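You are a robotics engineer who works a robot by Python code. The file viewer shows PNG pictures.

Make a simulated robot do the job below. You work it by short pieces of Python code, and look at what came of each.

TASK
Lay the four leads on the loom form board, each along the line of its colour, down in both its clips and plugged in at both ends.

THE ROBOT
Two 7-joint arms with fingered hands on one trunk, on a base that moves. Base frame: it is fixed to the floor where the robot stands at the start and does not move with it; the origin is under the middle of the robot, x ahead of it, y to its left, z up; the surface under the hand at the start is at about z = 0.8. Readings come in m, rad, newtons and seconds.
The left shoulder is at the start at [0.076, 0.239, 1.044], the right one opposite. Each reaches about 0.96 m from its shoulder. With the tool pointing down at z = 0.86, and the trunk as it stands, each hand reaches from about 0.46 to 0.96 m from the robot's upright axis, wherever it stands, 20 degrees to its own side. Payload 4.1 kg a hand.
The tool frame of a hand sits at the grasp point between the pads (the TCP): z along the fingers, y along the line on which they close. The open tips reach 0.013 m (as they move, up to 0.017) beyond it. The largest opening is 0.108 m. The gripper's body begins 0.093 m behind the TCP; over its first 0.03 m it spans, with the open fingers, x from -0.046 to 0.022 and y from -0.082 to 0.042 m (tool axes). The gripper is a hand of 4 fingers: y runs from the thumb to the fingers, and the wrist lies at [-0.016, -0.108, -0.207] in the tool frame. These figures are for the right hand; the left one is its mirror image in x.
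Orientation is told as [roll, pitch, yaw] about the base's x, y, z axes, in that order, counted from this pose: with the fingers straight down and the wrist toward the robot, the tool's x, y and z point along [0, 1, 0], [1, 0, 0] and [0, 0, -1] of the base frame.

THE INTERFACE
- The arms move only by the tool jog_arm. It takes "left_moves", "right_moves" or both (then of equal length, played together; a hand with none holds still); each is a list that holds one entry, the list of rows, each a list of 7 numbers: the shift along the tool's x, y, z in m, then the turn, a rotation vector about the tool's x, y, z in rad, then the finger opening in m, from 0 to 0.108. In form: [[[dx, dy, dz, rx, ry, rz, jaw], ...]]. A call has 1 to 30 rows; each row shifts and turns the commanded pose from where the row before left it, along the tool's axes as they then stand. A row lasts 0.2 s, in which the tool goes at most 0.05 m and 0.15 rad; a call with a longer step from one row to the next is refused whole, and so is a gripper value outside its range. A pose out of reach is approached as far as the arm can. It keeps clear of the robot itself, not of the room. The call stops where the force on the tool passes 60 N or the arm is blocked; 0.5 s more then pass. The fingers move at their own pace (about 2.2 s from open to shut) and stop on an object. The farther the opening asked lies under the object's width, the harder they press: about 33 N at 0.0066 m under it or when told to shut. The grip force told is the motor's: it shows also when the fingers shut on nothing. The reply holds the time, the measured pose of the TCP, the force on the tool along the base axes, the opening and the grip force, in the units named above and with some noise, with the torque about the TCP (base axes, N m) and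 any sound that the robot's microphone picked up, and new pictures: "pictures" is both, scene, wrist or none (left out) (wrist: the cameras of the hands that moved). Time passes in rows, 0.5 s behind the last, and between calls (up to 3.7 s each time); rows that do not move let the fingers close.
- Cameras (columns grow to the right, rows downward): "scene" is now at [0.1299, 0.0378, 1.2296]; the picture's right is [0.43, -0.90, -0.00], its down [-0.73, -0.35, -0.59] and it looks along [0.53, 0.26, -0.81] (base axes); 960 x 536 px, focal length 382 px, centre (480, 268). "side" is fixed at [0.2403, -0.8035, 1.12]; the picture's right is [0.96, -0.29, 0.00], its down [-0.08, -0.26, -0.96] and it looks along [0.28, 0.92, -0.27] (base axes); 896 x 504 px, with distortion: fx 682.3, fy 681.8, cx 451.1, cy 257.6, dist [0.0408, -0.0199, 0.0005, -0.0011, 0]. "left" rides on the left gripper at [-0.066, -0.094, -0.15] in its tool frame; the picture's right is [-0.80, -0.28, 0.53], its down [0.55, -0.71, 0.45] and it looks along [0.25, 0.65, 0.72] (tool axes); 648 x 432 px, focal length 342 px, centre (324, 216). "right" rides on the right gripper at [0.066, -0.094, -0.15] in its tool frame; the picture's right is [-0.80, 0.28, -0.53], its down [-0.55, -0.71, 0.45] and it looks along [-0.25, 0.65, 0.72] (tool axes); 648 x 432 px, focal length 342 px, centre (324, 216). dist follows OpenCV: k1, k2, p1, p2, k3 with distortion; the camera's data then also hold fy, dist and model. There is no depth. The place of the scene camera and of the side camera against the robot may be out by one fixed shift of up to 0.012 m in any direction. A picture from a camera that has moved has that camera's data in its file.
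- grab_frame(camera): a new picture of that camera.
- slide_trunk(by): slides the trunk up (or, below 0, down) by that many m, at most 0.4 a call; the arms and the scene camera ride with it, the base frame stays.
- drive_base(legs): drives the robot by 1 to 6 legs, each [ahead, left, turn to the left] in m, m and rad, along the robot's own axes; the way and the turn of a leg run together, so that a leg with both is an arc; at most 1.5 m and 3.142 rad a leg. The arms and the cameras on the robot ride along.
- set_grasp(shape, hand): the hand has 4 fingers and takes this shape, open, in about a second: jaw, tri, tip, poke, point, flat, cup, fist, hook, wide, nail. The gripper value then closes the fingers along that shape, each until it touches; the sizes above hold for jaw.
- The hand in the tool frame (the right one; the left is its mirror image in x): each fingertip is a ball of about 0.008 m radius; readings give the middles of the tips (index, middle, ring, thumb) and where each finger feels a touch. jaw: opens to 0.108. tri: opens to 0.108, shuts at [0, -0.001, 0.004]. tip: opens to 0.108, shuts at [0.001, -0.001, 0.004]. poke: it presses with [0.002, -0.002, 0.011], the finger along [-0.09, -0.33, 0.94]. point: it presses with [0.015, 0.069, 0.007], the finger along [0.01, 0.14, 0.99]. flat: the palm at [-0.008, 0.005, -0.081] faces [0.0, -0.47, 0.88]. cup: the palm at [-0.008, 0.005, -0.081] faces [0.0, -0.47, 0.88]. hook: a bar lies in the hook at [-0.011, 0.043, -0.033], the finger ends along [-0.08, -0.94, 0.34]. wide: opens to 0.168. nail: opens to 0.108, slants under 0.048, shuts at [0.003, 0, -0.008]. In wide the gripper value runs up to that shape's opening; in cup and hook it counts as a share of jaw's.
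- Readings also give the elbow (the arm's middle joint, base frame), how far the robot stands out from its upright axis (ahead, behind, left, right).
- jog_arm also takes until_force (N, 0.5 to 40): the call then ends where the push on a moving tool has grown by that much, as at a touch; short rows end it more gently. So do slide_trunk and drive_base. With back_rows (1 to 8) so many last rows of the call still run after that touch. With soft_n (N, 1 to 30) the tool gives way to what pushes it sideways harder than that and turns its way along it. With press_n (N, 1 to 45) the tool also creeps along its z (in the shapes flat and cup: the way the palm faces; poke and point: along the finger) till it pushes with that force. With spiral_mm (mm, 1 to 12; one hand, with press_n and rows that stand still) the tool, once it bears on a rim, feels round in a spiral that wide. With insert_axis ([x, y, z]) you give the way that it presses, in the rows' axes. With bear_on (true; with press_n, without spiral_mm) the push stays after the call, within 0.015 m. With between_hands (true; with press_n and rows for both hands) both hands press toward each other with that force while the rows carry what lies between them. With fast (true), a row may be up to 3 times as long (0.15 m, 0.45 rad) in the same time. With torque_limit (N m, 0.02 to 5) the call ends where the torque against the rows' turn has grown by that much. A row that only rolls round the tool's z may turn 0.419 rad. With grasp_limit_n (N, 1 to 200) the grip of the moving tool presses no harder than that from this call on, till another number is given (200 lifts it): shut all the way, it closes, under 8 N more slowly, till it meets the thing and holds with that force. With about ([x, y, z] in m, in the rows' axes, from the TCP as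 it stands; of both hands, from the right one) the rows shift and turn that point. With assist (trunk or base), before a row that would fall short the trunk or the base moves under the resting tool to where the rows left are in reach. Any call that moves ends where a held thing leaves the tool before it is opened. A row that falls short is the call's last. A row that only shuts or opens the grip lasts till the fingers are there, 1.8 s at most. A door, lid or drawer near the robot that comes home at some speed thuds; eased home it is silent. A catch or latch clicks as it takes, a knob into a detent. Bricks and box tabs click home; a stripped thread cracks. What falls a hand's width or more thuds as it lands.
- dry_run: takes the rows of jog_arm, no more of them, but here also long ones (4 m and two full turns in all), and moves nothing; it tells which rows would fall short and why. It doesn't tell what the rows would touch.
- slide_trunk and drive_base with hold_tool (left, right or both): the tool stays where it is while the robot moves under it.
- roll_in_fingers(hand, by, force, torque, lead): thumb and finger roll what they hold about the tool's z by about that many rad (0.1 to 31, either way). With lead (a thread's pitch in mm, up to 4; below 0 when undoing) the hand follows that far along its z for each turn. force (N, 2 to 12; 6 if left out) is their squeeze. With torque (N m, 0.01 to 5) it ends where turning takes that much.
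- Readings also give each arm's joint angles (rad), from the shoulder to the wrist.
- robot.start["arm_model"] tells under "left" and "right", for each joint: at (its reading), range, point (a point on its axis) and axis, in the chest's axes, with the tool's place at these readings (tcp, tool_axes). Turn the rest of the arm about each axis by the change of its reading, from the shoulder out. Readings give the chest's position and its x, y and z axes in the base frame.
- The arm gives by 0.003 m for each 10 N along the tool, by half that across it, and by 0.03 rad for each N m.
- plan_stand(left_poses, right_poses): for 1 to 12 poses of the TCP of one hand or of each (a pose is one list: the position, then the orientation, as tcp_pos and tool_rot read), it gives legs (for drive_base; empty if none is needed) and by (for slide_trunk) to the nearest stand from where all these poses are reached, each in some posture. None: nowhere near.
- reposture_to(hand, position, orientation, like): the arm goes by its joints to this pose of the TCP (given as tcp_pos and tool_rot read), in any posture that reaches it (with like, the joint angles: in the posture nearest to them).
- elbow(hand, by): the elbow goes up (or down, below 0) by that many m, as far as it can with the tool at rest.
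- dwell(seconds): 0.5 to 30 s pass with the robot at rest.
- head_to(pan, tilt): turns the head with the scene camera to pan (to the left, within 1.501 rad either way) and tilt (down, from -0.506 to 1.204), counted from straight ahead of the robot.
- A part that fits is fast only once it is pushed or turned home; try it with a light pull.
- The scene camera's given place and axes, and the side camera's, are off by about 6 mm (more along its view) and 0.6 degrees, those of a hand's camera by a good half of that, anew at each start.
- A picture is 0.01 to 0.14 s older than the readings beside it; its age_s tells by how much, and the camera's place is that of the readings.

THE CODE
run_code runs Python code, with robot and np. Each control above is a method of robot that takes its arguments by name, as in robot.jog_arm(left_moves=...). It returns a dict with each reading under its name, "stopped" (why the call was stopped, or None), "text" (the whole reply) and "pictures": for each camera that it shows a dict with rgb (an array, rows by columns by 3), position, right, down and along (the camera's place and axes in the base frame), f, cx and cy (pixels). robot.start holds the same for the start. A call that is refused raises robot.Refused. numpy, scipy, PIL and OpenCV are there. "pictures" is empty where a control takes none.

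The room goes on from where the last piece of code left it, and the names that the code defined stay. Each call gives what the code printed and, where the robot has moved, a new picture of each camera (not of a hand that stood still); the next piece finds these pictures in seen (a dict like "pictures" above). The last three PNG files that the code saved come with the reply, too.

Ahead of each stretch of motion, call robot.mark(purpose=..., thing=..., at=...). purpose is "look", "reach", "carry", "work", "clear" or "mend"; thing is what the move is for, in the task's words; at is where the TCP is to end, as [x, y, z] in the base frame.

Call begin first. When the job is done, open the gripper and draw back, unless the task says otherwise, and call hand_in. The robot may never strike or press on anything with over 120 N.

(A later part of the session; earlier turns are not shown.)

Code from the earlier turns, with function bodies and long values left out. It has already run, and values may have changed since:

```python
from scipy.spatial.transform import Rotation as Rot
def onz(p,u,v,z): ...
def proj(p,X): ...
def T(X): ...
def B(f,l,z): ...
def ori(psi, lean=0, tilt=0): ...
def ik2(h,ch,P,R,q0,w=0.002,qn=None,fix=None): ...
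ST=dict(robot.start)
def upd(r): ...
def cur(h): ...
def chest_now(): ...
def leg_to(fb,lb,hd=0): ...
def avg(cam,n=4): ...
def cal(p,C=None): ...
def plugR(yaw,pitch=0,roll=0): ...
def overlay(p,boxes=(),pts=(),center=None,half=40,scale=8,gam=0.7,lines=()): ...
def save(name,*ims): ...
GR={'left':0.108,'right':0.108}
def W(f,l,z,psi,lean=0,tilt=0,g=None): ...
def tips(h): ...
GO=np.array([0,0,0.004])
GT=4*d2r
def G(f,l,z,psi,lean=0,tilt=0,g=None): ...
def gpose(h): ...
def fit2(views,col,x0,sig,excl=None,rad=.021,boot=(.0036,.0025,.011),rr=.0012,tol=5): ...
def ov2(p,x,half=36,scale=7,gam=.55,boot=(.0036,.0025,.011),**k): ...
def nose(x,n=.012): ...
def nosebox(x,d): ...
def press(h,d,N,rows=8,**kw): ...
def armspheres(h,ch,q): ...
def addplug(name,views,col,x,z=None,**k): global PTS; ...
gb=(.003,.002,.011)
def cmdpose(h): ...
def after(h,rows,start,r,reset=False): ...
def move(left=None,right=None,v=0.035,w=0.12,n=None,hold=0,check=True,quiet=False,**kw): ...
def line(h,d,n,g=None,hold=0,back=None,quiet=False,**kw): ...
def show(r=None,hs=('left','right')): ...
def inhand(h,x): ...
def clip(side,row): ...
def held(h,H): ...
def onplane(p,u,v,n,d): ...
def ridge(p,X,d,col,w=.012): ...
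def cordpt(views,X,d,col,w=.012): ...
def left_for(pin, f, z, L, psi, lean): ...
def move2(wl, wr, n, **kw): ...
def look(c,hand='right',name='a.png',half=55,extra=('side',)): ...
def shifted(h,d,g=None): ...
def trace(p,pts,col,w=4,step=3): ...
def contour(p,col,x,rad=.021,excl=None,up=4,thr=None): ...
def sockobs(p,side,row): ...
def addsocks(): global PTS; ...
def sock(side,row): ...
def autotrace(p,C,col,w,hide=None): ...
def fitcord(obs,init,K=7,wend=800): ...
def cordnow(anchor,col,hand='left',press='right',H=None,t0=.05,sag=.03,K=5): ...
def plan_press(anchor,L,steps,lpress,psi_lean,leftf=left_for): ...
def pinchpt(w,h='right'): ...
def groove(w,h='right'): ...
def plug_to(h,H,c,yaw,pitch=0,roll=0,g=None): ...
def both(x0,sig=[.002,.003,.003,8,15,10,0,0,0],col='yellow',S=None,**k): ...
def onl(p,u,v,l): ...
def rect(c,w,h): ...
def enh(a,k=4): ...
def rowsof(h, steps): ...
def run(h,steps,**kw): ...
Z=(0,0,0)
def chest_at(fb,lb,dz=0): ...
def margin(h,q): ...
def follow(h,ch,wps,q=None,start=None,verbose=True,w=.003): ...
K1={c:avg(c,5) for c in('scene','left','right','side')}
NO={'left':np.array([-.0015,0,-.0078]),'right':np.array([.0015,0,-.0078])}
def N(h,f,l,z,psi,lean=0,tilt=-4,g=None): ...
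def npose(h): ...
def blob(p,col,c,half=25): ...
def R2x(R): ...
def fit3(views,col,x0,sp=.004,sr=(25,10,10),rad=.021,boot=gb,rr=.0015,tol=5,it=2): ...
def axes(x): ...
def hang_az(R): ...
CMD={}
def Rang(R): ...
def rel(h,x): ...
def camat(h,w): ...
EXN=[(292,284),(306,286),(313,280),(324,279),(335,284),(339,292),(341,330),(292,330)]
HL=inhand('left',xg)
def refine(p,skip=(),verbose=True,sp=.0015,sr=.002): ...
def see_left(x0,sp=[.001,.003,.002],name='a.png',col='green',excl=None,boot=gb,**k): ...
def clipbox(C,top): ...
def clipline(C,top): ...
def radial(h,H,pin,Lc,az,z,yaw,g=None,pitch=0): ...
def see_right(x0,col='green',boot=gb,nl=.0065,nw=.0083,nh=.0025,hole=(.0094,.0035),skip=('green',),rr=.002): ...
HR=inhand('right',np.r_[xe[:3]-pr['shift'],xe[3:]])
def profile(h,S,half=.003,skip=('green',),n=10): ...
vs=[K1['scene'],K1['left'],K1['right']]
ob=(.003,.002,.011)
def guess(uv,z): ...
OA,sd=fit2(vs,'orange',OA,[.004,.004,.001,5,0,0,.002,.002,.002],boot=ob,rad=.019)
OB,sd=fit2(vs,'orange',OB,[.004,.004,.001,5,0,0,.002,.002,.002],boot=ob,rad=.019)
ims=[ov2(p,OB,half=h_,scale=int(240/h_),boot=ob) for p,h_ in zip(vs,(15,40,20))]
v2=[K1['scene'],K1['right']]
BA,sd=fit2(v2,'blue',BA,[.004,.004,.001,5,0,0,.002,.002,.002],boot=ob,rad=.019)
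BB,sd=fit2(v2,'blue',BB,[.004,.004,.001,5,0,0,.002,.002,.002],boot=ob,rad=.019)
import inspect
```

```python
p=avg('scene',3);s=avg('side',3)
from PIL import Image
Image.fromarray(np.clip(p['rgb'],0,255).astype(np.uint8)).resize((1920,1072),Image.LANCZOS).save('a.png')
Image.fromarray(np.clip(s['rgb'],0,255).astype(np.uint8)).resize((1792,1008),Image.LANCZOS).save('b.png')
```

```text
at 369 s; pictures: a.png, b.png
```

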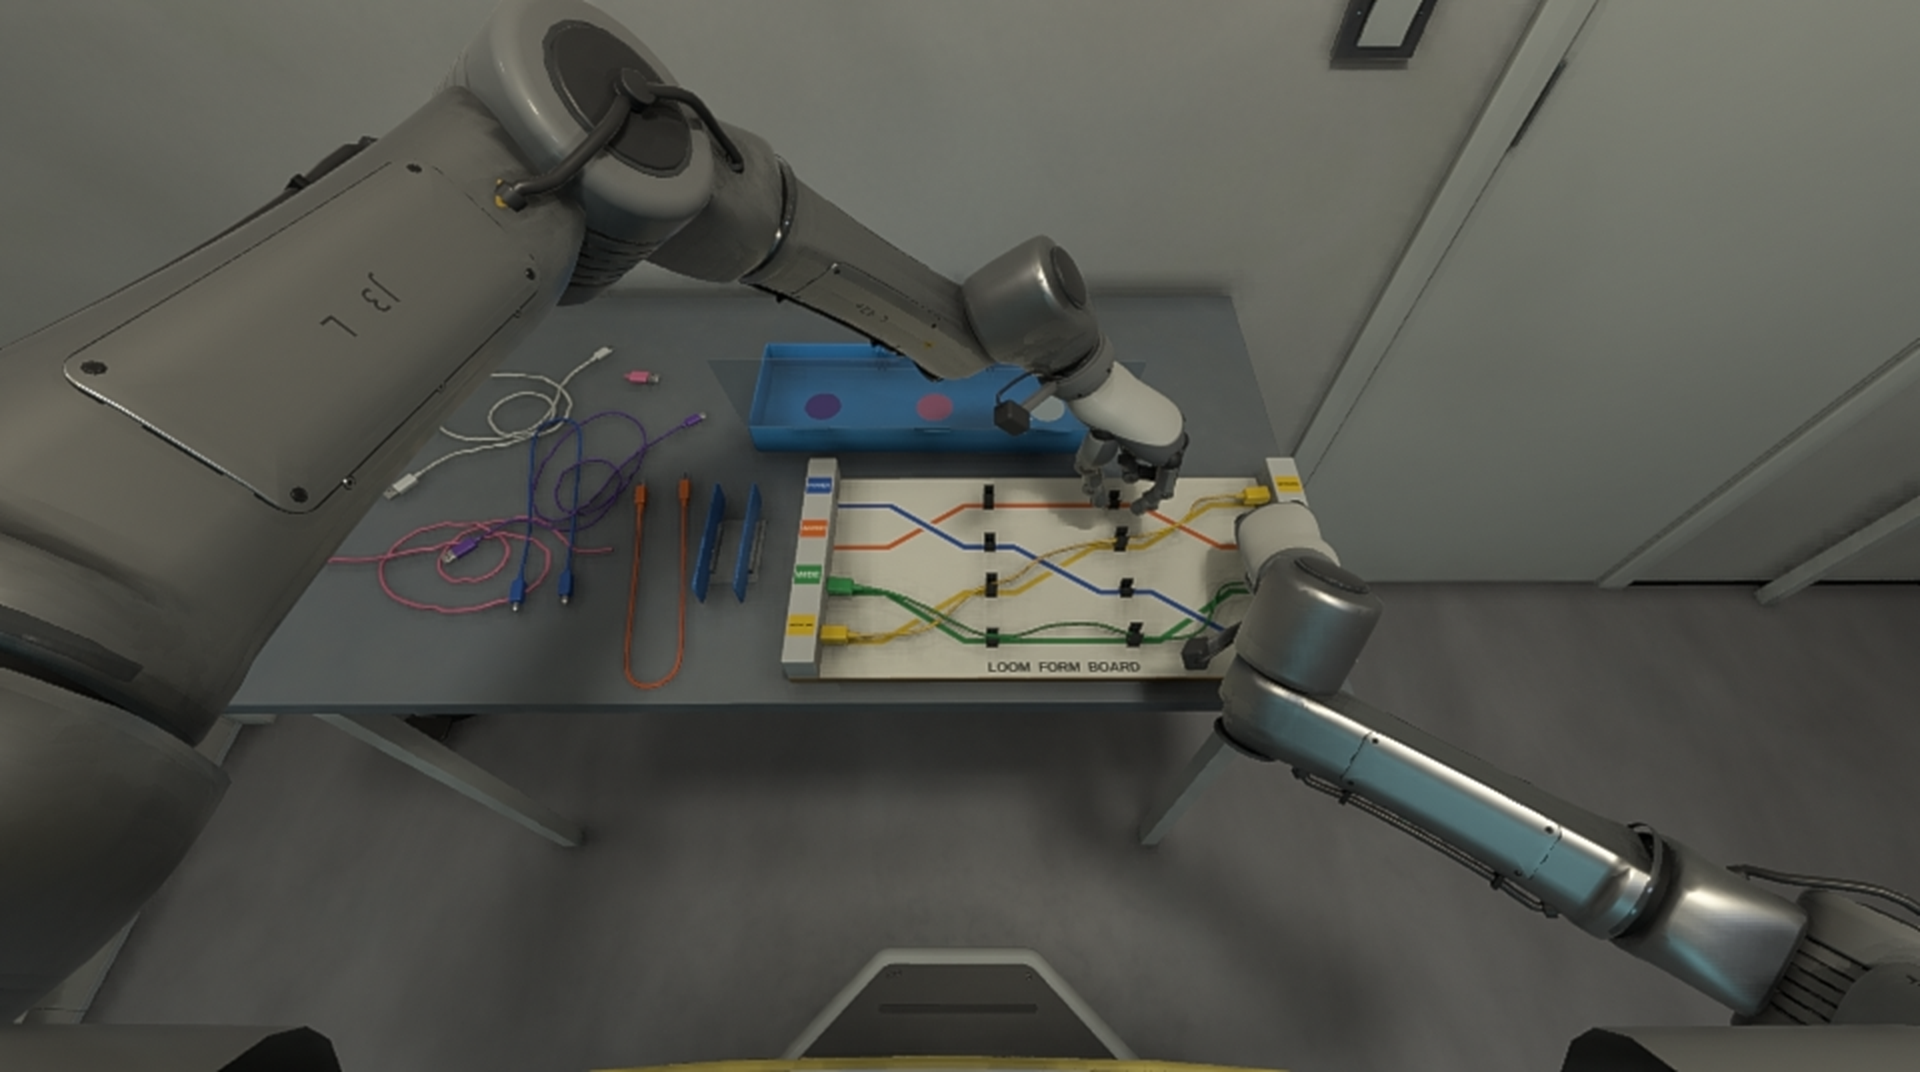

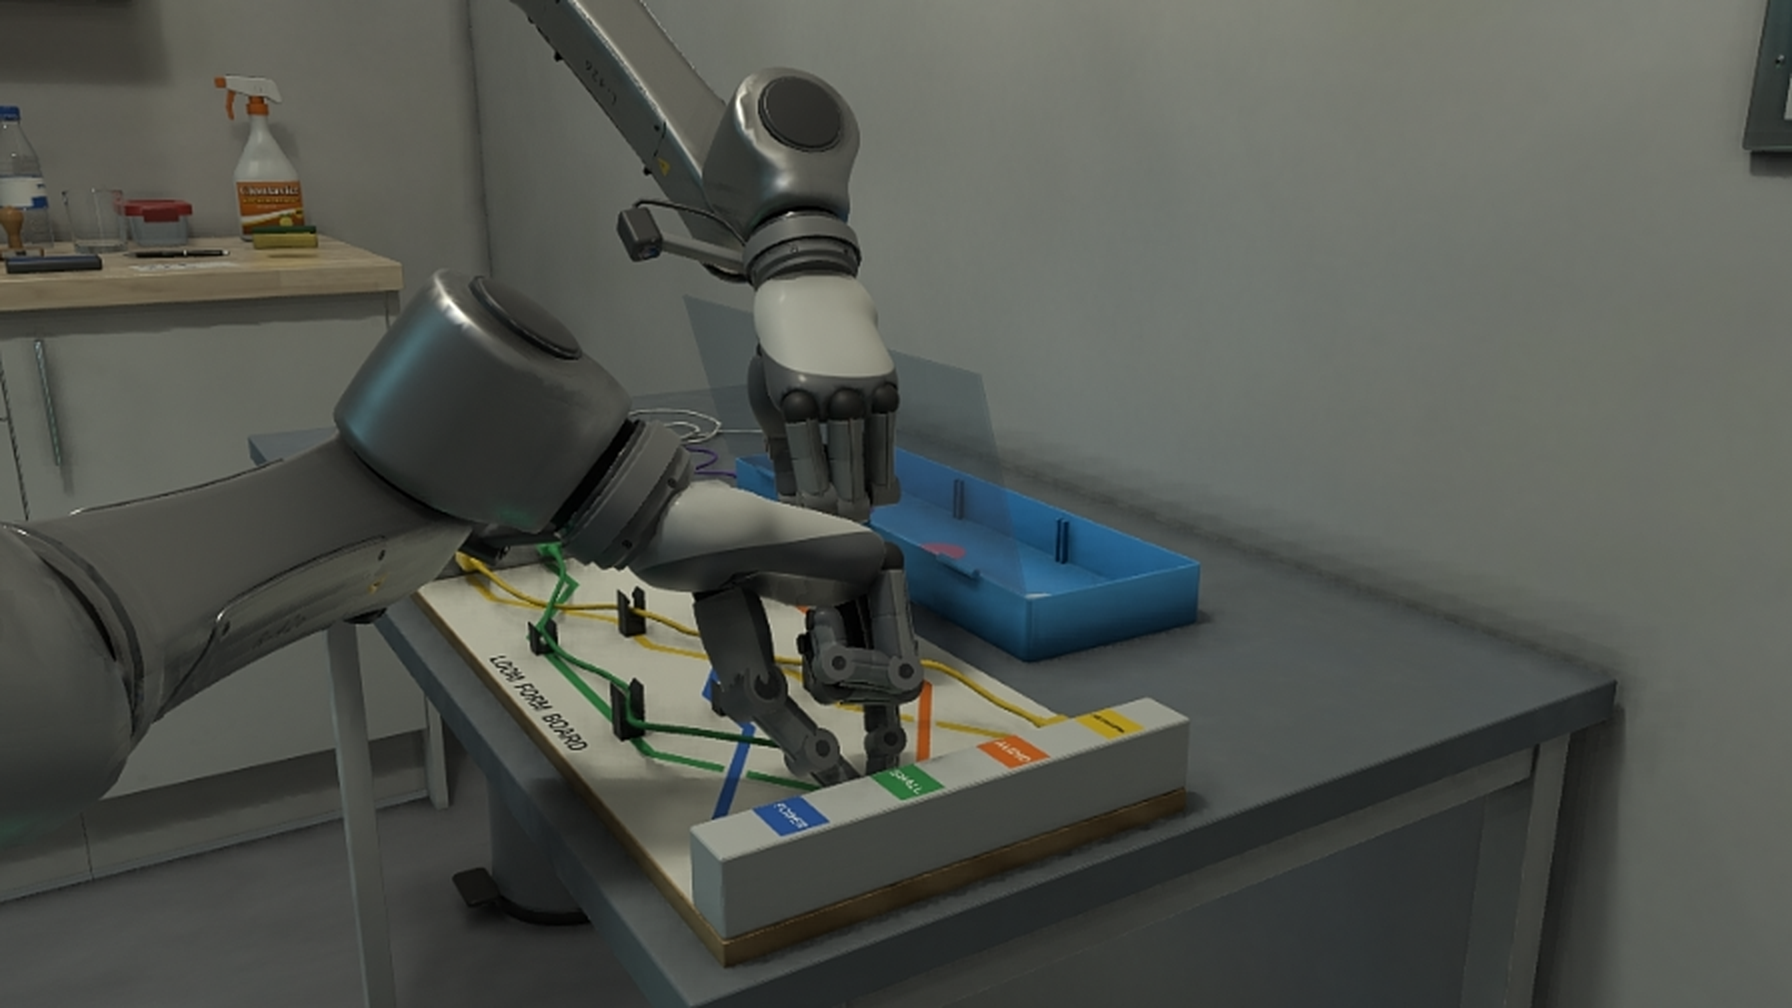

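```python
def bx(lo,hi): return np.array([B(x,y,z) for x in(lo[0],hi[0]) for y in(lo[1],hi[1]) for z in(lo[2],hi[2])])
dv=np.array([B(.287,.206,.80),B(.287,.206,.845),B(.417,.206,.845),B(.417,.206,.80)])
c=B(.40,.235,.81)
for k,p in K1.items():
    q=cal(p);print(k,T(q['position']),proj(q,c))
save('a.png',overlay(K1['left'],center=c,half=110,scale=4,lines=[dv],gam=.6),overlay(K1['right'],center=c,half=110,scale=4,lines=[dv],gam=.6))
p=avg('scene',6)
save('b.png',overlay(K1['scene'],center=c,half=70,scale=6,lines=[dv],gam=.6),overlay(p,center=c,half=70,scale=6,lines=[dv],gam=.6))
```

```text
scene [ 0.136  -0.0316  1.4797] [334.8428 352.6068]
left [0.3835 0.3932 1.1218] [596.2481 181.8428]
right [ 0.4008 -0.145   1.2149] [ 90.5425 155.8669]
side [ 0.0176 -0.8411  1.1147] [305.1259 247.7807]
at 369 s; pictures: a.png, b.png
```

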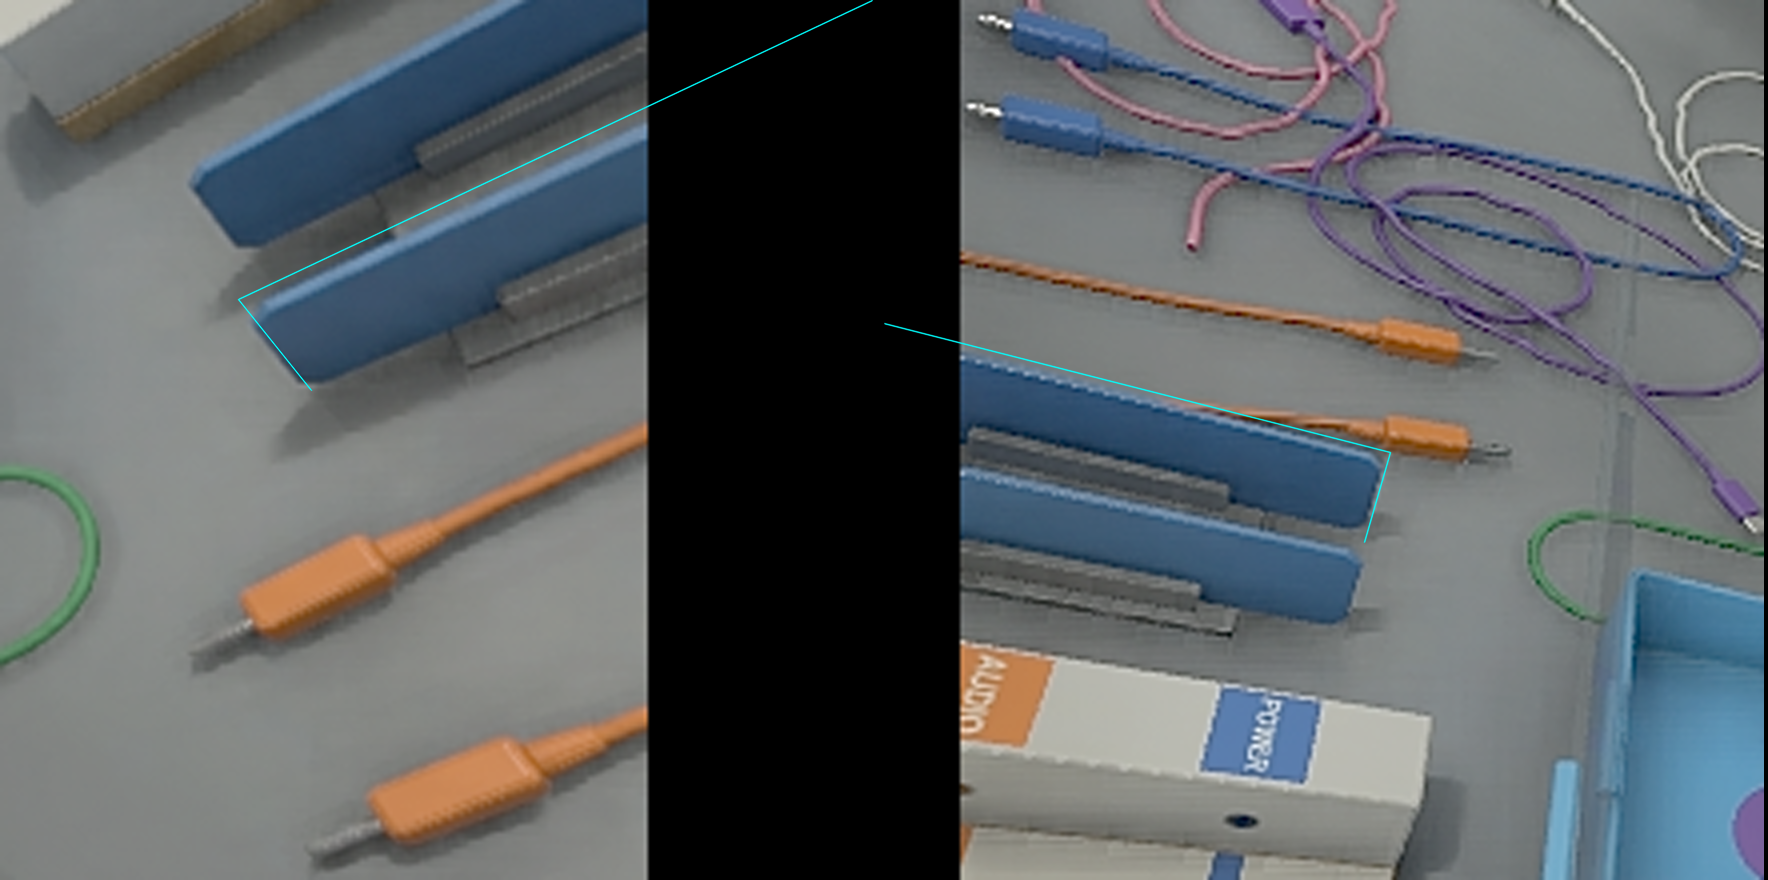

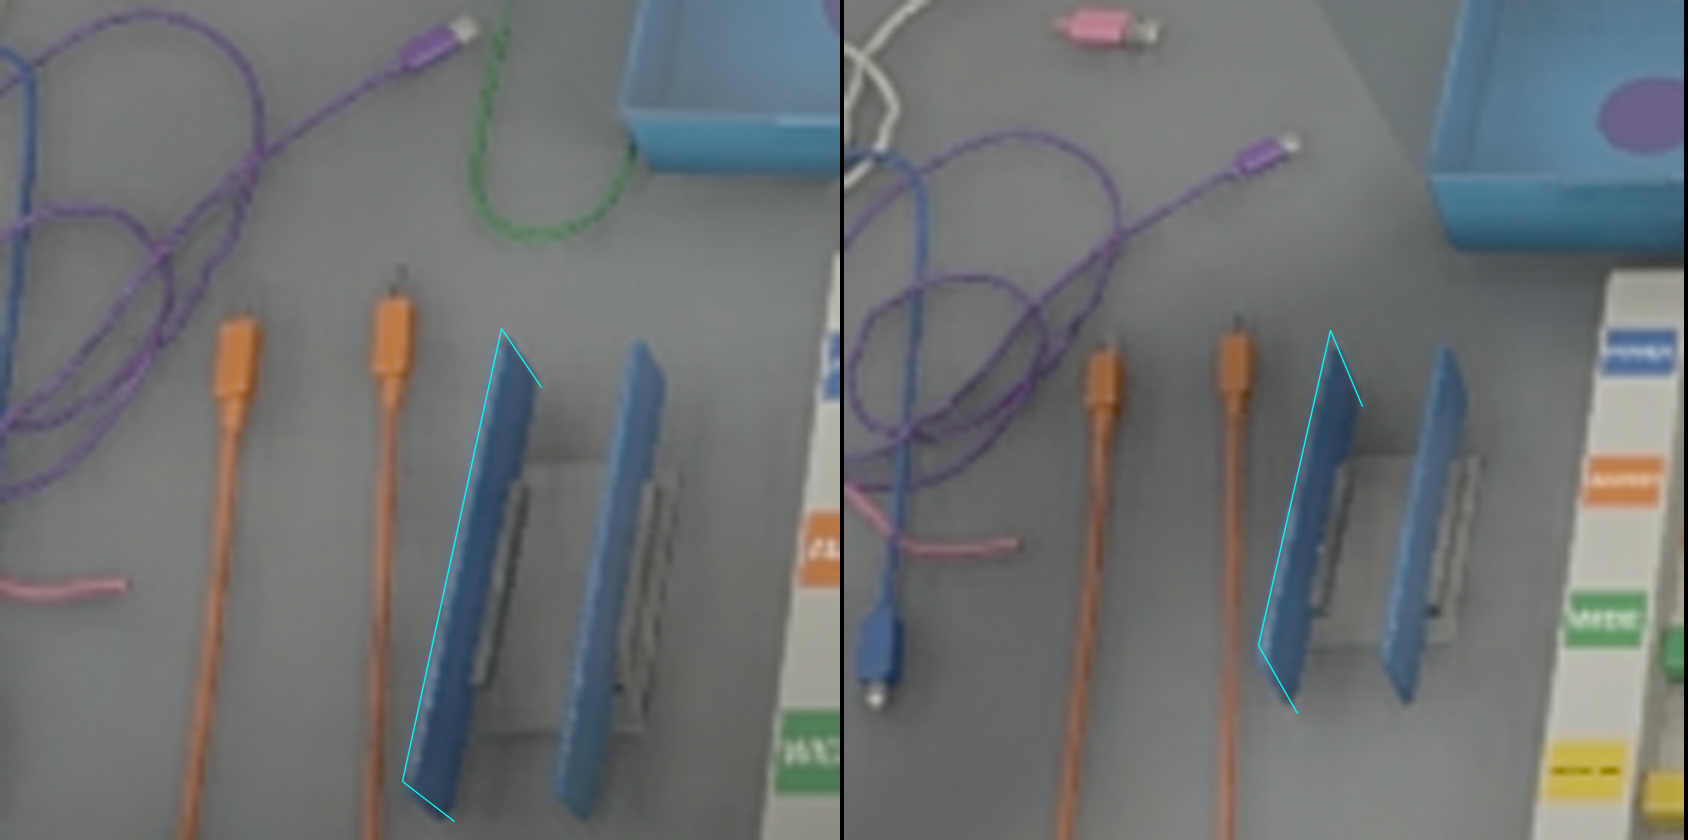

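```python
for lb in(-.052,.05,.15):
  for ln in (15,25):
    print('base l',lb,'lean',ln);ch=chest_at(-.228,lb)
    off=B(0,lb+.052,0);P,R=cur('left')
    follow('left',ch,[G(.33,-.1+lb,1.0,-90,5,-4),N('left',.40,.29,.95,-81,ln),N('left',.4221,.3008,.809,-81,ln)],start=(P+off,R))
```

```text
base l -0.052 lean 15
[ 0.33  -0.152  1.004] err 0.0000 marg 0.36 q [ 1.8   0.5  -2.2   1.66 -0.04  0.14  1.62] elb [0.24 0.21 1.42] {}
[0.403 0.29  0.943] err 0.0000 marg 0.35 q [ 1.3   1.26 -2.02  1.49 -0.18  0.48  1.  ] elb [0.09 0.49 1.34] {'lid': 0.034}
[0.426 0.301 0.802] err 0.0000 marg 0.59 q [ 1.    1.   -1.89  1.1  -0.03  0.55  0.76] elb [0.12 0.45 1.22] {'div': 0.035}
base l -0.052 lean 25
[ 0.33  -0.152  1.004] err 0.0000 marg 0.36 q [ 1.8   0.5  -2.2   1.66 -0.04  0.14  1.62] elb [0.24 0.21 1.42] {}
[0.405 0.291 0.944] err 0.0000 marg 0.34 q [ 1.14  1.32 -1.81  1.59 -0.27  0.32  0.9 ] elb [0.06 0.51 1.32] {}
[0.427 0.301 0.803] err 0.0000 marg 0.81 q [ 0.84  1.05 -1.64  1.21 -0.15  0.39  0.64] elb [0.08 0.47 1.2 ] {'div': 0.034}
base l 0.05 lean 15
[ 0.33  -0.05   1.004] err 0.0000 marg 0.36 q [ 1.8   0.5  -2.2   1.66 -0.04  0.14  1.62] elb [0.24 0.31 1.42] {}
[0.403 0.29  0.943] err 0.0000 marg 0.35 q [ 1.38  1.13 -2.06  1.61 -0.24  0.29  1.18] elb [0.13 0.55 1.35] {'lid': 0.039}
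[0.426 0.301 0.802] err 0.0000 marg 0.56 q [ 1.05  0.92 -1.88  1.24 -0.15  0.35  0.94] elb [0.14 0.52 1.22] {'div': 0.035}
base l 0.05 lean 25
[ 0.33  -0.05   1.004] err 0.0000 marg 0.36 q [ 1.8   0.5  -2.2   1.66 -0.04  0.14  1.62] elb [0.24 0.31 1.42] {}
[0.405 0.291 0.944] err 0.0000 marg 0.35 q [ 1.28  1.19 -1.93  1.69 -0.39  0.12  1.14] elb [0.11 0.57 1.33] {}
[0.427 0.301 0.803] err 0.0000 marg 0.70 q [ 0.91  0.96 -1.66  1.31 -0.35  0.21  0.89] elb [0.11 0.54 1.19] {'div': 0.034}
base l 0.15 lean 15
[0.33  0.05  1.004] err 0.0000 marg 0.36 q [ 1.8   0.5  -2.2   1.66 -0.04  0.14  1.62] elb [0.24 0.41 1.42] {}
[0.403 0.29  0.943] err 0.0000 marg 0.35 q [ 1.48  0.96 -2.12  1.65 -0.25  0.13  1.34] elb [0.18 0.6  1.35] {}
[0.426 0.301 0.802] err 0.0000 marg 0.49 q [ 1.13  0.78 -1.93  1.28 -0.23  0.21  1.12] elb [0.17 0.58 1.22] {'div': 0.035}
base l 0.15 lean 25
[0.33  0.05  1.004] err 0.0000 marg 0.36 q [ 1.8   0.5  -2.2   1.66 -0.04  0.14  1.62] elb [0.24 0.41 1.42] {}
[0.405 0.291 0.944] err 0.0000 marg 0.35 q [ 1.44  0.99 -2.09  1.73 -0.4  -0.06  1.34] elb [0.17 0.61 1.34] {}
[0.427 0.301 0.803] err 0.0000 marg 0.54 q [ 1.03  0.82 -1.79  1.35 -0.46  0.05  1.14] elb [0.15 0.59 1.2 ] {'div': 0.034}
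at 369 s; pictures: none, as the robot has not moved
```

```python
robot.mark(purpose='clear',thing='green lead',at=list(map(float,B(.294,-.36,.87))))
r=run('right',[((0,-.002,0),.024),(Z,.024),(Z,.024),((0,.001,.005),.024),((0,.004,.014),.026),((0,.008,.022),.028)],grasp_limit_n=200)
robot.mark(purpose='reach',thing='orange lead',at=list(map(float,B(.4221,.3008,.81))))
r=upd(robot.set_grasp(shape='nail',hand='left'));GR['left']=.108;CMD['left']=None;show(r)
wl=[G(.335,-.15,.95,-97,5,-4,.07),N('left',.36,.13,.97,-86,16,-4,.04),N('left',.405,.285,.90,-81,20,-4,.02),N('left',.4221,.3008,.845,-81,20,-4,.02)]
wr=[G(.29,-.33,.92,-5,-15,0,.03),G(.28,-.22,.96,-25,25,0,.034),G(.27,-.15,.95,-40,55,0,.034)]
ch=chest_now();follow('left',ch,wl);follow('right',ch,wr)
```

```text
right G [ 0.2933 -0.3568  0.8727] [  2.6 -27.2   3.5] F [-0.9  0.1  0.1] w 0.0307 gf 0.1 q [ 0.18  0.75 -0.86  2.09 -0.28 -1.46  0.85] elb [-0.07 -0.53  1.03]
left G [ 0.3504 -0.209   0.8864] [-103.2    0.1   -3.9] F [-0.2  0.3  0.2] w 0.1002 gf 0.2 q [ 1.56  0.2  -2.2   1.1   0.    0.52  1.43] elb [0.24 0.13 1.29]
right G [ 0.2928 -0.3568  0.8722] [  2.6 -27.2   3.5] F [ 0.  -0.6 -0.5] w 0.031 gf 0.0 q [ 0.18  0.75 -0.86  2.09 -0.28 -1.47  0.85] elb [-0.07 -0.53  1.03]
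[ 0.335 -0.15   0.954] err 0.0000 marg 0.38 q [ 1.68  0.46 -2.18  1.53 -0.08  0.24  1.5 ] elb [0.25 0.2  1.37] {}
[0.364 0.13  0.963] err 0.0000 marg 0.38 q [ 1.49  1.11 -2.13  1.78 -0.31  0.17  1.24] elb [0.14 0.44 1.37] {}
[0.409 0.286 0.893] err 0.0000 marg 0.49 q [ 1.1   1.21 -1.85  1.46 -0.21  0.38  0.89] elb [0.09 0.49 1.29] {'lid': 0.029}
[0.426 0.301 0.838] err 0.0000 marg 0.75 q [ 0.99  1.1  -1.78  1.25 -0.15  0.45  0.78] elb [0.1  0.47 1.24] {}
[ 0.29  -0.329  0.924] err 0.0000 marg 0.29 q [ 0.22  0.69 -0.72  2.22 -0.06 -1.64  0.89] elb [-0.05 -0.52  1.02] {}
[ 0.279 -0.221  0.964] err 0.0000 marg 0.17 q [ 0.07  0.39 -0.57  2.35 -0.14 -1.52  1.29] elb [-0.11 -0.42  0.95] {}
[ 0.268 -0.152  0.952] err 0.0000 marg 0.18 q [-0.25  0.1  -0.6   2.19 -0.58 -0.92  1.68] elb [-0.23 -0.31  0.94] {}
at 371 s; pictures: scene, right, left, side
```

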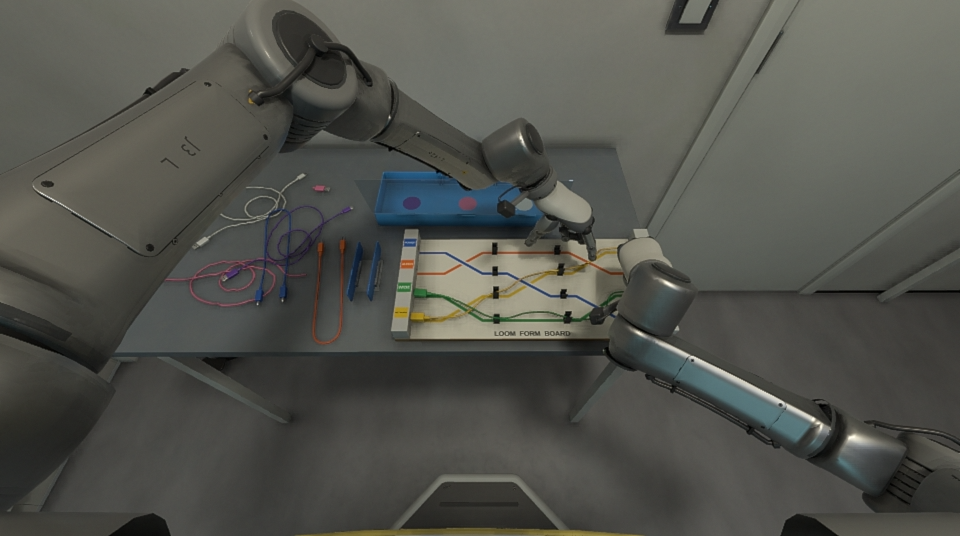

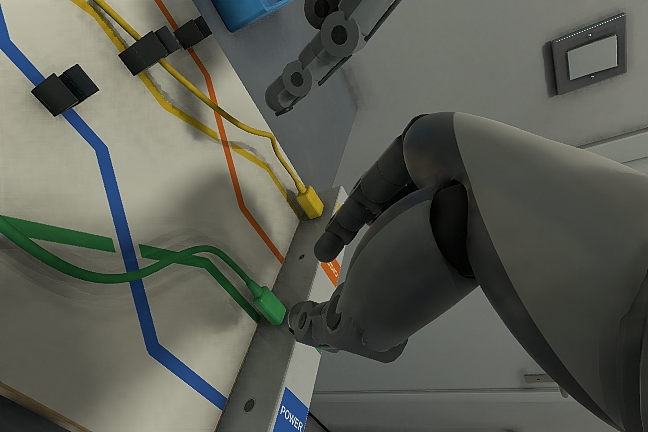

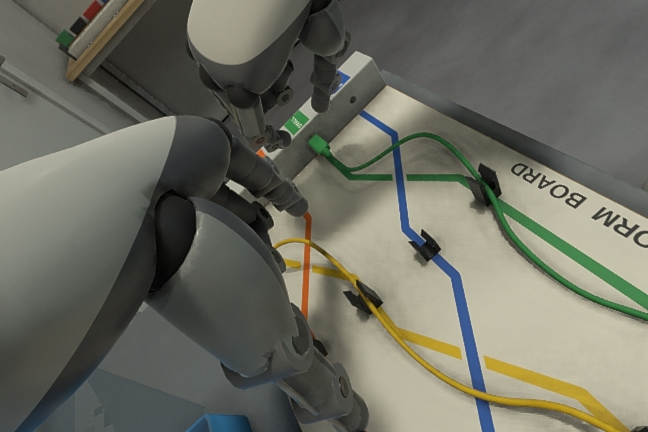

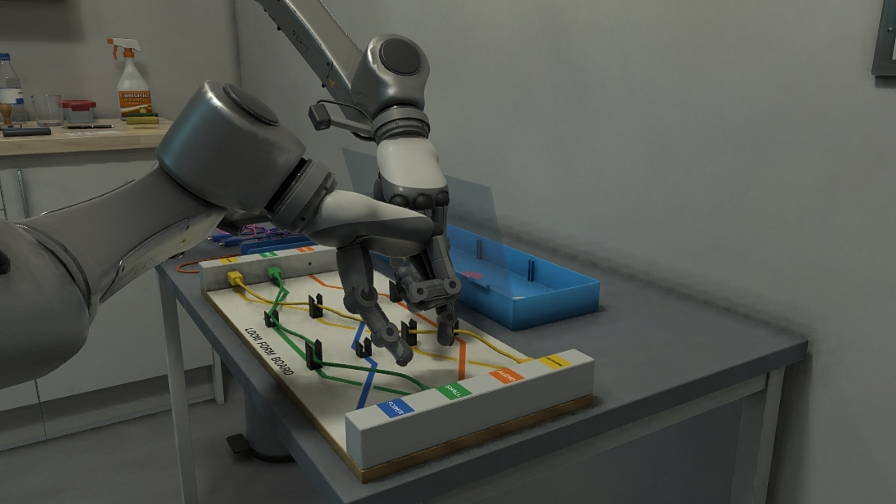

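```python
r=move(left=wl,right=wr,v=.04,w=.12,hold=1)
pl=avg('left',5);pl['excl']=EXN
x0=OA.copy();x0[2]=.805
x_,sd,c=fit3([pl],'orange',x0,sp=[.003,.003,.0003],sr=(1,1,5),tol=8,it=3,boot=ob,rr=.002);print(x_,sd,c)
save('a.png',ov2(pl,x_,half=70,scale=6,gam=.6,boot=ob),overlay(pl,center=B(*x_[:3]),half=70,scale=6,gam=.6))
print(npose('left'),ST['left_fingertips'])
```

```text
left G [0.426  0.2992 0.8362] [-81.1  19.9  -4.1] F [-0.6  0.4  0.7] w 0.0211 gf 0.0 q [ 1.01  1.11 -1.8   1.28 -0.15  0.43  0.79] elb [0.1  0.48 1.25]
right G [ 0.2724 -0.1521  0.9476] [-39.9  54.8   0.4] F [-0.2  0.1 -0.1] w 0.0344 gf 0.1 q [-0.21  0.21 -0.65  2.19 -0.6  -0.95  1.82] elb [-0.22 -0.35  0.94]
[0.4219 0.3009 0.8051 9.793  0.3766 0.0949 0.0255 0.0098 0.0092] [0.0003 0.0002 0.0003 0.98   0.8725 0.7437] 0.0667746466996114
[0.4206 0.2984 0.8468] [[-0.0026, 0.0182, -0.0082], [0.0092, -0.004, -0.0509], [0.0267, -0.008, -0.0597], [-0.0006, -0.0173, -0.0089]]
at 379 s; pictures: scene, right, left, side, a.png
```

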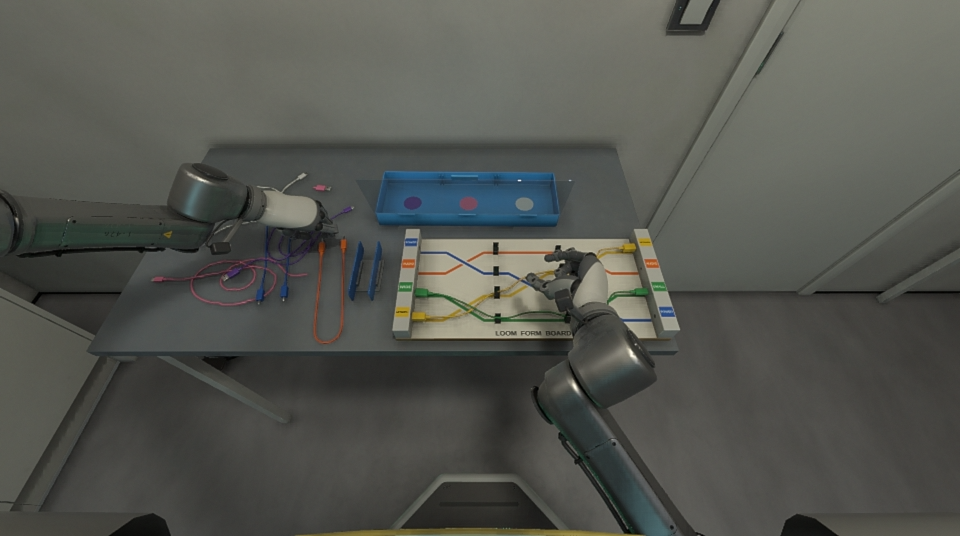

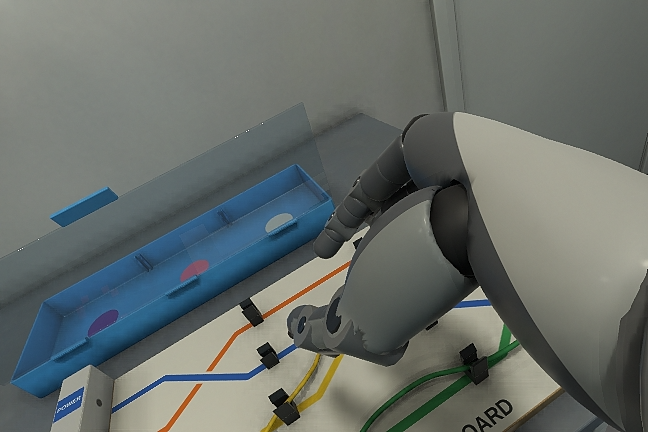

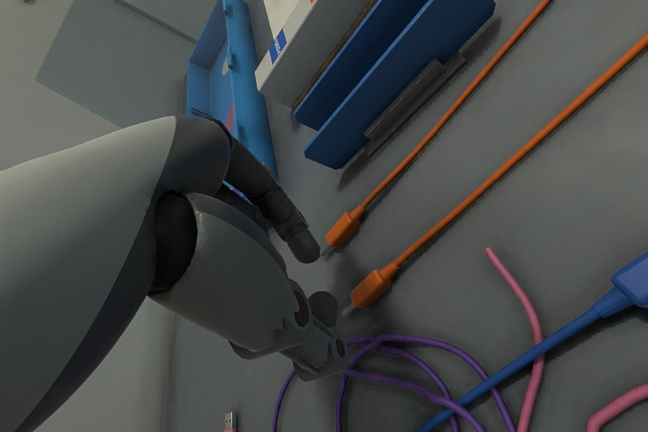

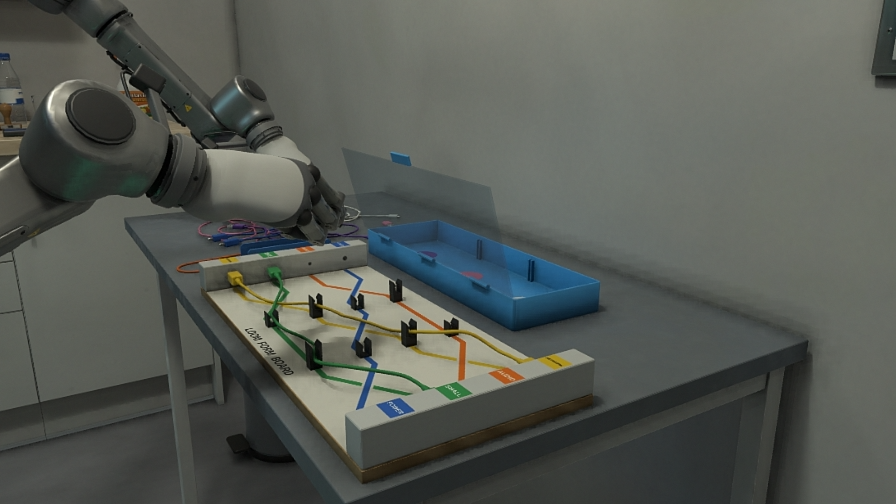

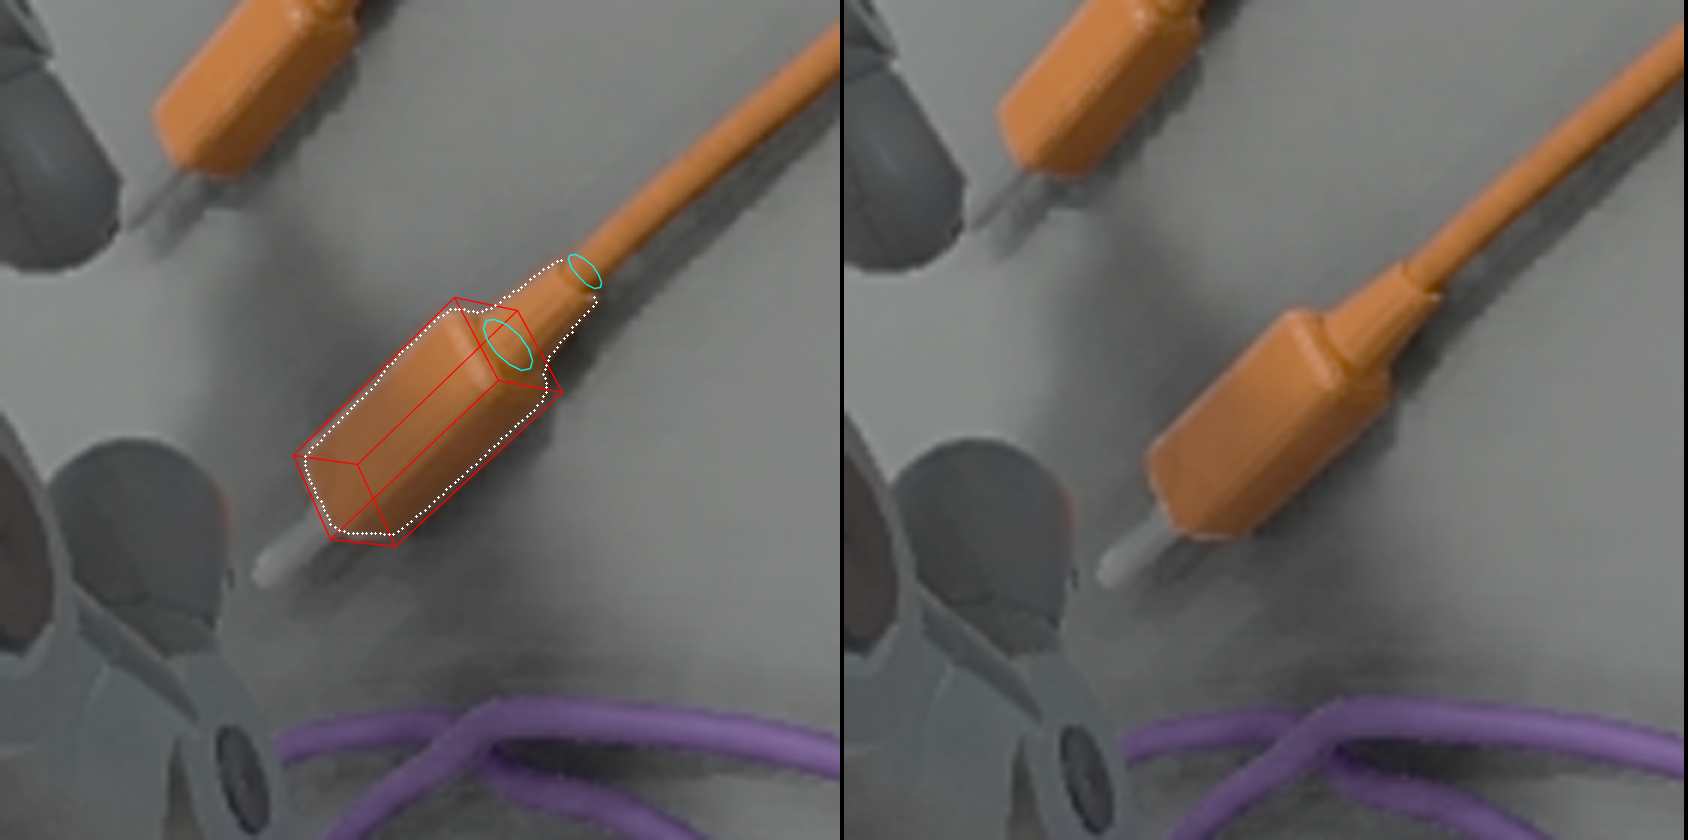

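```python
import io,contextlib
OA1=x_.copy();ch=chest_now()
def quiet_follow(h,ch,wps,q=None,start=None):
    q=np.array(ST[h+'_joint angles']) if q is None else q;P,R=cur(h) if start is None else start[:2];em=0;mg=9
    for wp in wps:
        n=int(max(np.linalg.norm(wp[0]-P)/.05,Rot.from_matrix(R.T@wp[1]).magnitude()/.2))+1;rv=Rot.from_matrix(R.T@wp[1]).as_rotvec()
        for k in range(1,n+1):
            q,e,pts=ik2(h,ch,P+(wp[0]-P)*k/n,R@Rot.from_rotvec(rv*k/n).as_matrix(),q,w=.003);em=max(em,e);mg=min(mg,margin(h,q))
        P,R=wp[:2]
    return em,mg,q,pts[3]
res=[]
for psi in(-80,-60,-40):
  for ln in(30,45,60):
    for tl in(0,20,35):
        wps=[N('left',.42,.30,.81,-81,4,-4),N('left',.41,.295,.95,-78,12,2),N('left',.40,.28,1.2,(psi*2-81)/3,ln*.7,tl*.8),N('left',.39,.25,1.41,psi,ln,tl)]
        em,mg,q,el=quiet_follow('left',ch,wps);res.append((round(mg,2),round(em,4),psi,ln,tl,np.round(q,2),np.round(el,2)))
for x in sorted(res,key=lambda x:-x[0])[:14]: print(x)
for lq in(.25,.15):
  for psi in(-55,-35):
    print('right',lq,psi);follow('right',ch,[G(.39,lq,.935,psi,62,0)])
```

```text
(0.58, np.float64(0.0), -80, 30, 20, array([ 1.79,  1.65, -1.67,  1.68, -0.28,  0.74,  1.53]), array([-0.03,  0.53,  1.47]))
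(0.58, np.float64(0.0), -80, 30, 35, array([ 1.48,  1.7 , -1.45,  1.79,  0.11,  0.62,  1.23]), array([-0.04,  0.54,  1.44]))
(0.58, np.float64(0.0), -80, 45, 0, array([ 2.12,  1.64, -1.91,  1.74, -0.75,  0.68,  1.69]), array([-0.04,  0.51,  1.5 ]))
(0.58, np.float64(0.0), -80, 45, 20, array([ 1.67,  1.74, -1.57,  1.86, -0.31,  0.45,  1.37]), array([-0.06,  0.54,  1.45]))
(0.58, np.float64(0.0), -80, 60, 0, array([ 2.08,  1.72, -1.89,  1.89, -0.89,  0.42,  1.62]), array([-0.06,  0.53,  1.49]))
(0.58, np.float64(0.0), -60, 30, 20, array([ 2.11,  1.7 , -1.94,  1.81, -0.74,  0.45,  2.13]), array([-0.05,  0.52,  1.49]))
(0.57, np.float64(0.0), -80, 30, 0, array([ 2.14,  1.54, -1.95,  1.57, -0.61,  0.92,  1.74]), array([-0.01,  0.49,  1.52]))
(0.49, np.float64(0.0), -80, 45, 35, array([ 1.2 ,  1.77, -1.16,  2.02,  0.38,  0.29,  0.79]), array([-0.07,  0.55,  1.42]))
(0.47, np.float64(0.0001), -60, 30, 35, array([ 1.66,  1.79, -1.62,  2.02, -0.05,  0.14,  1.46]), array([-0.08,  0.54,  1.45]))
(0.43, np.float64(0.0001), -80, 60, 20, array([ 1.36,  1.79, -1.3 ,  2.09, -0.  ,  0.09,  0.87]), array([-0.08,  0.55,  1.44]))
(0.35, np.float64(0.0), -80, 60, 35, array([ 0.5 ,  1.58, -0.34,  2.17,  0.45, -0.06,  0.44]), array([-0.07,  0.56,  1.34]))
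(0.28, np.float64(0.0), -60, 30, 0, array([ 2.47,  1.5 , -2.29,  1.68, -0.84,  0.72,  2.22]), array([-0.03,  0.48,  1.56]))
(0.28, np.float64(0.0001), -60, 45, 35, array([ 0.82,  1.72, -0.67,  2.24,  0.37, -0.31,  0.83]), array([-0.07,  0.56,  1.4 ]))
(0.21, np.float64(0.0001), -60, 60, 35, array([ 0.68,  1.58, -0.52,  2.31,  0.08, -0.59,  0.8 ]), array([-0.05,  0.56,  1.35]))
right 0.25 -55
[0.387 0.248 0.937] err 0.0187 marg 0.03 q [ 0.8  -0.37 -1.32  0.84 -0.53 -1.44  2.97] elb [ 0.06 -0.09  1.06] {}
right 0.25 -35
[0.388 0.247 0.937] err 0.0000 marg 0.03 q [ 0.5  -0.37 -0.92  0.96 -0.98 -0.94  2.61] elb [ 0.   -0.11  1.01] {}
right 0.15 -55
[0.387 0.148 0.937] err 0.0000 marg 0.03 q [ 0.35 -0.37 -0.84  1.08 -1.15 -1.19  2.66] elb [-0.03 -0.12  0.99] {}
right 0.15 -35
[0.388 0.147 0.937] err 0.0000 marg 0.09 q [ 0.22 -0.31 -0.72  1.3  -1.02 -0.77  2.25] elb [-0.07 -0.15  0.97] {}
at 379 s; pictures: none, as the robot has not moved
```

```python
c=OA1[:3]-T(plugR(OA1[3])[:,0])*.002
robot.mark(purpose='reach',thing='orange lead',at=list(map(float,B(c[0],c[1],.801))))
r=move(left=[N('left',c[0],c[1],.830,-80.3,10,-4,.020),N('left',c[0],c[1],.815,-80.3,4,-4,.020)],v=.015,w=.06,quiet=True)
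r=line('left',(0,0,-.011),7,until_force=2.5,hold=0)
print(npose('left'),ST['left_fingertips']);print(tips('left'));print({k:v for k,v in ST.items() if 'touch' in k})
pl=avg('left',4);save('a.png',overlay(pl,center=B(*OA1[:3]),half=60,scale=8,gam=.5))
```

```text
STOPPED stopped in row 6 (left hand): the force on the tool changed by as much as was asked; the comman
{'left_touch': [[-0.0058, 0.0148, 0.001], None, None, None]}
left G [0.4247 0.3022 0.7967] [-80.2   4.   -3.9] F [ 0.3 -1.9  2.1] w 0.0204 gf 0.1 q [ 1.06  0.92 -1.98  0.93 -0.06  0.76  0.98] elb [0.14 0.42 1.22]
[0.4224 0.3019 0.8084] [[-0.0017, 0.0179, -0.007], [0.0092, -0.004, -0.0509], [0.0267, -0.008, -0.0597], [-0.0013, -0.019, -0.0089]]
[[0.3358 0.3857 0.8076]
 [0.3337 0.4089 0.8521]
 [0.3473 0.4196 0.8621]
 [0.3206 0.4194 0.8095]]
{'right_touch': [[0.0013, 0.0066, 0.0044], None, None, [0.0014, -0.005, 0.0025]], 'the right tool went since the first touch': [0.001, -0.0046, 0.0014], 'left_touch': [[-0.0058, 0.0148, 0.001], None, None, None]}
at 382 s; pictures: scene, left, side, a.png
```

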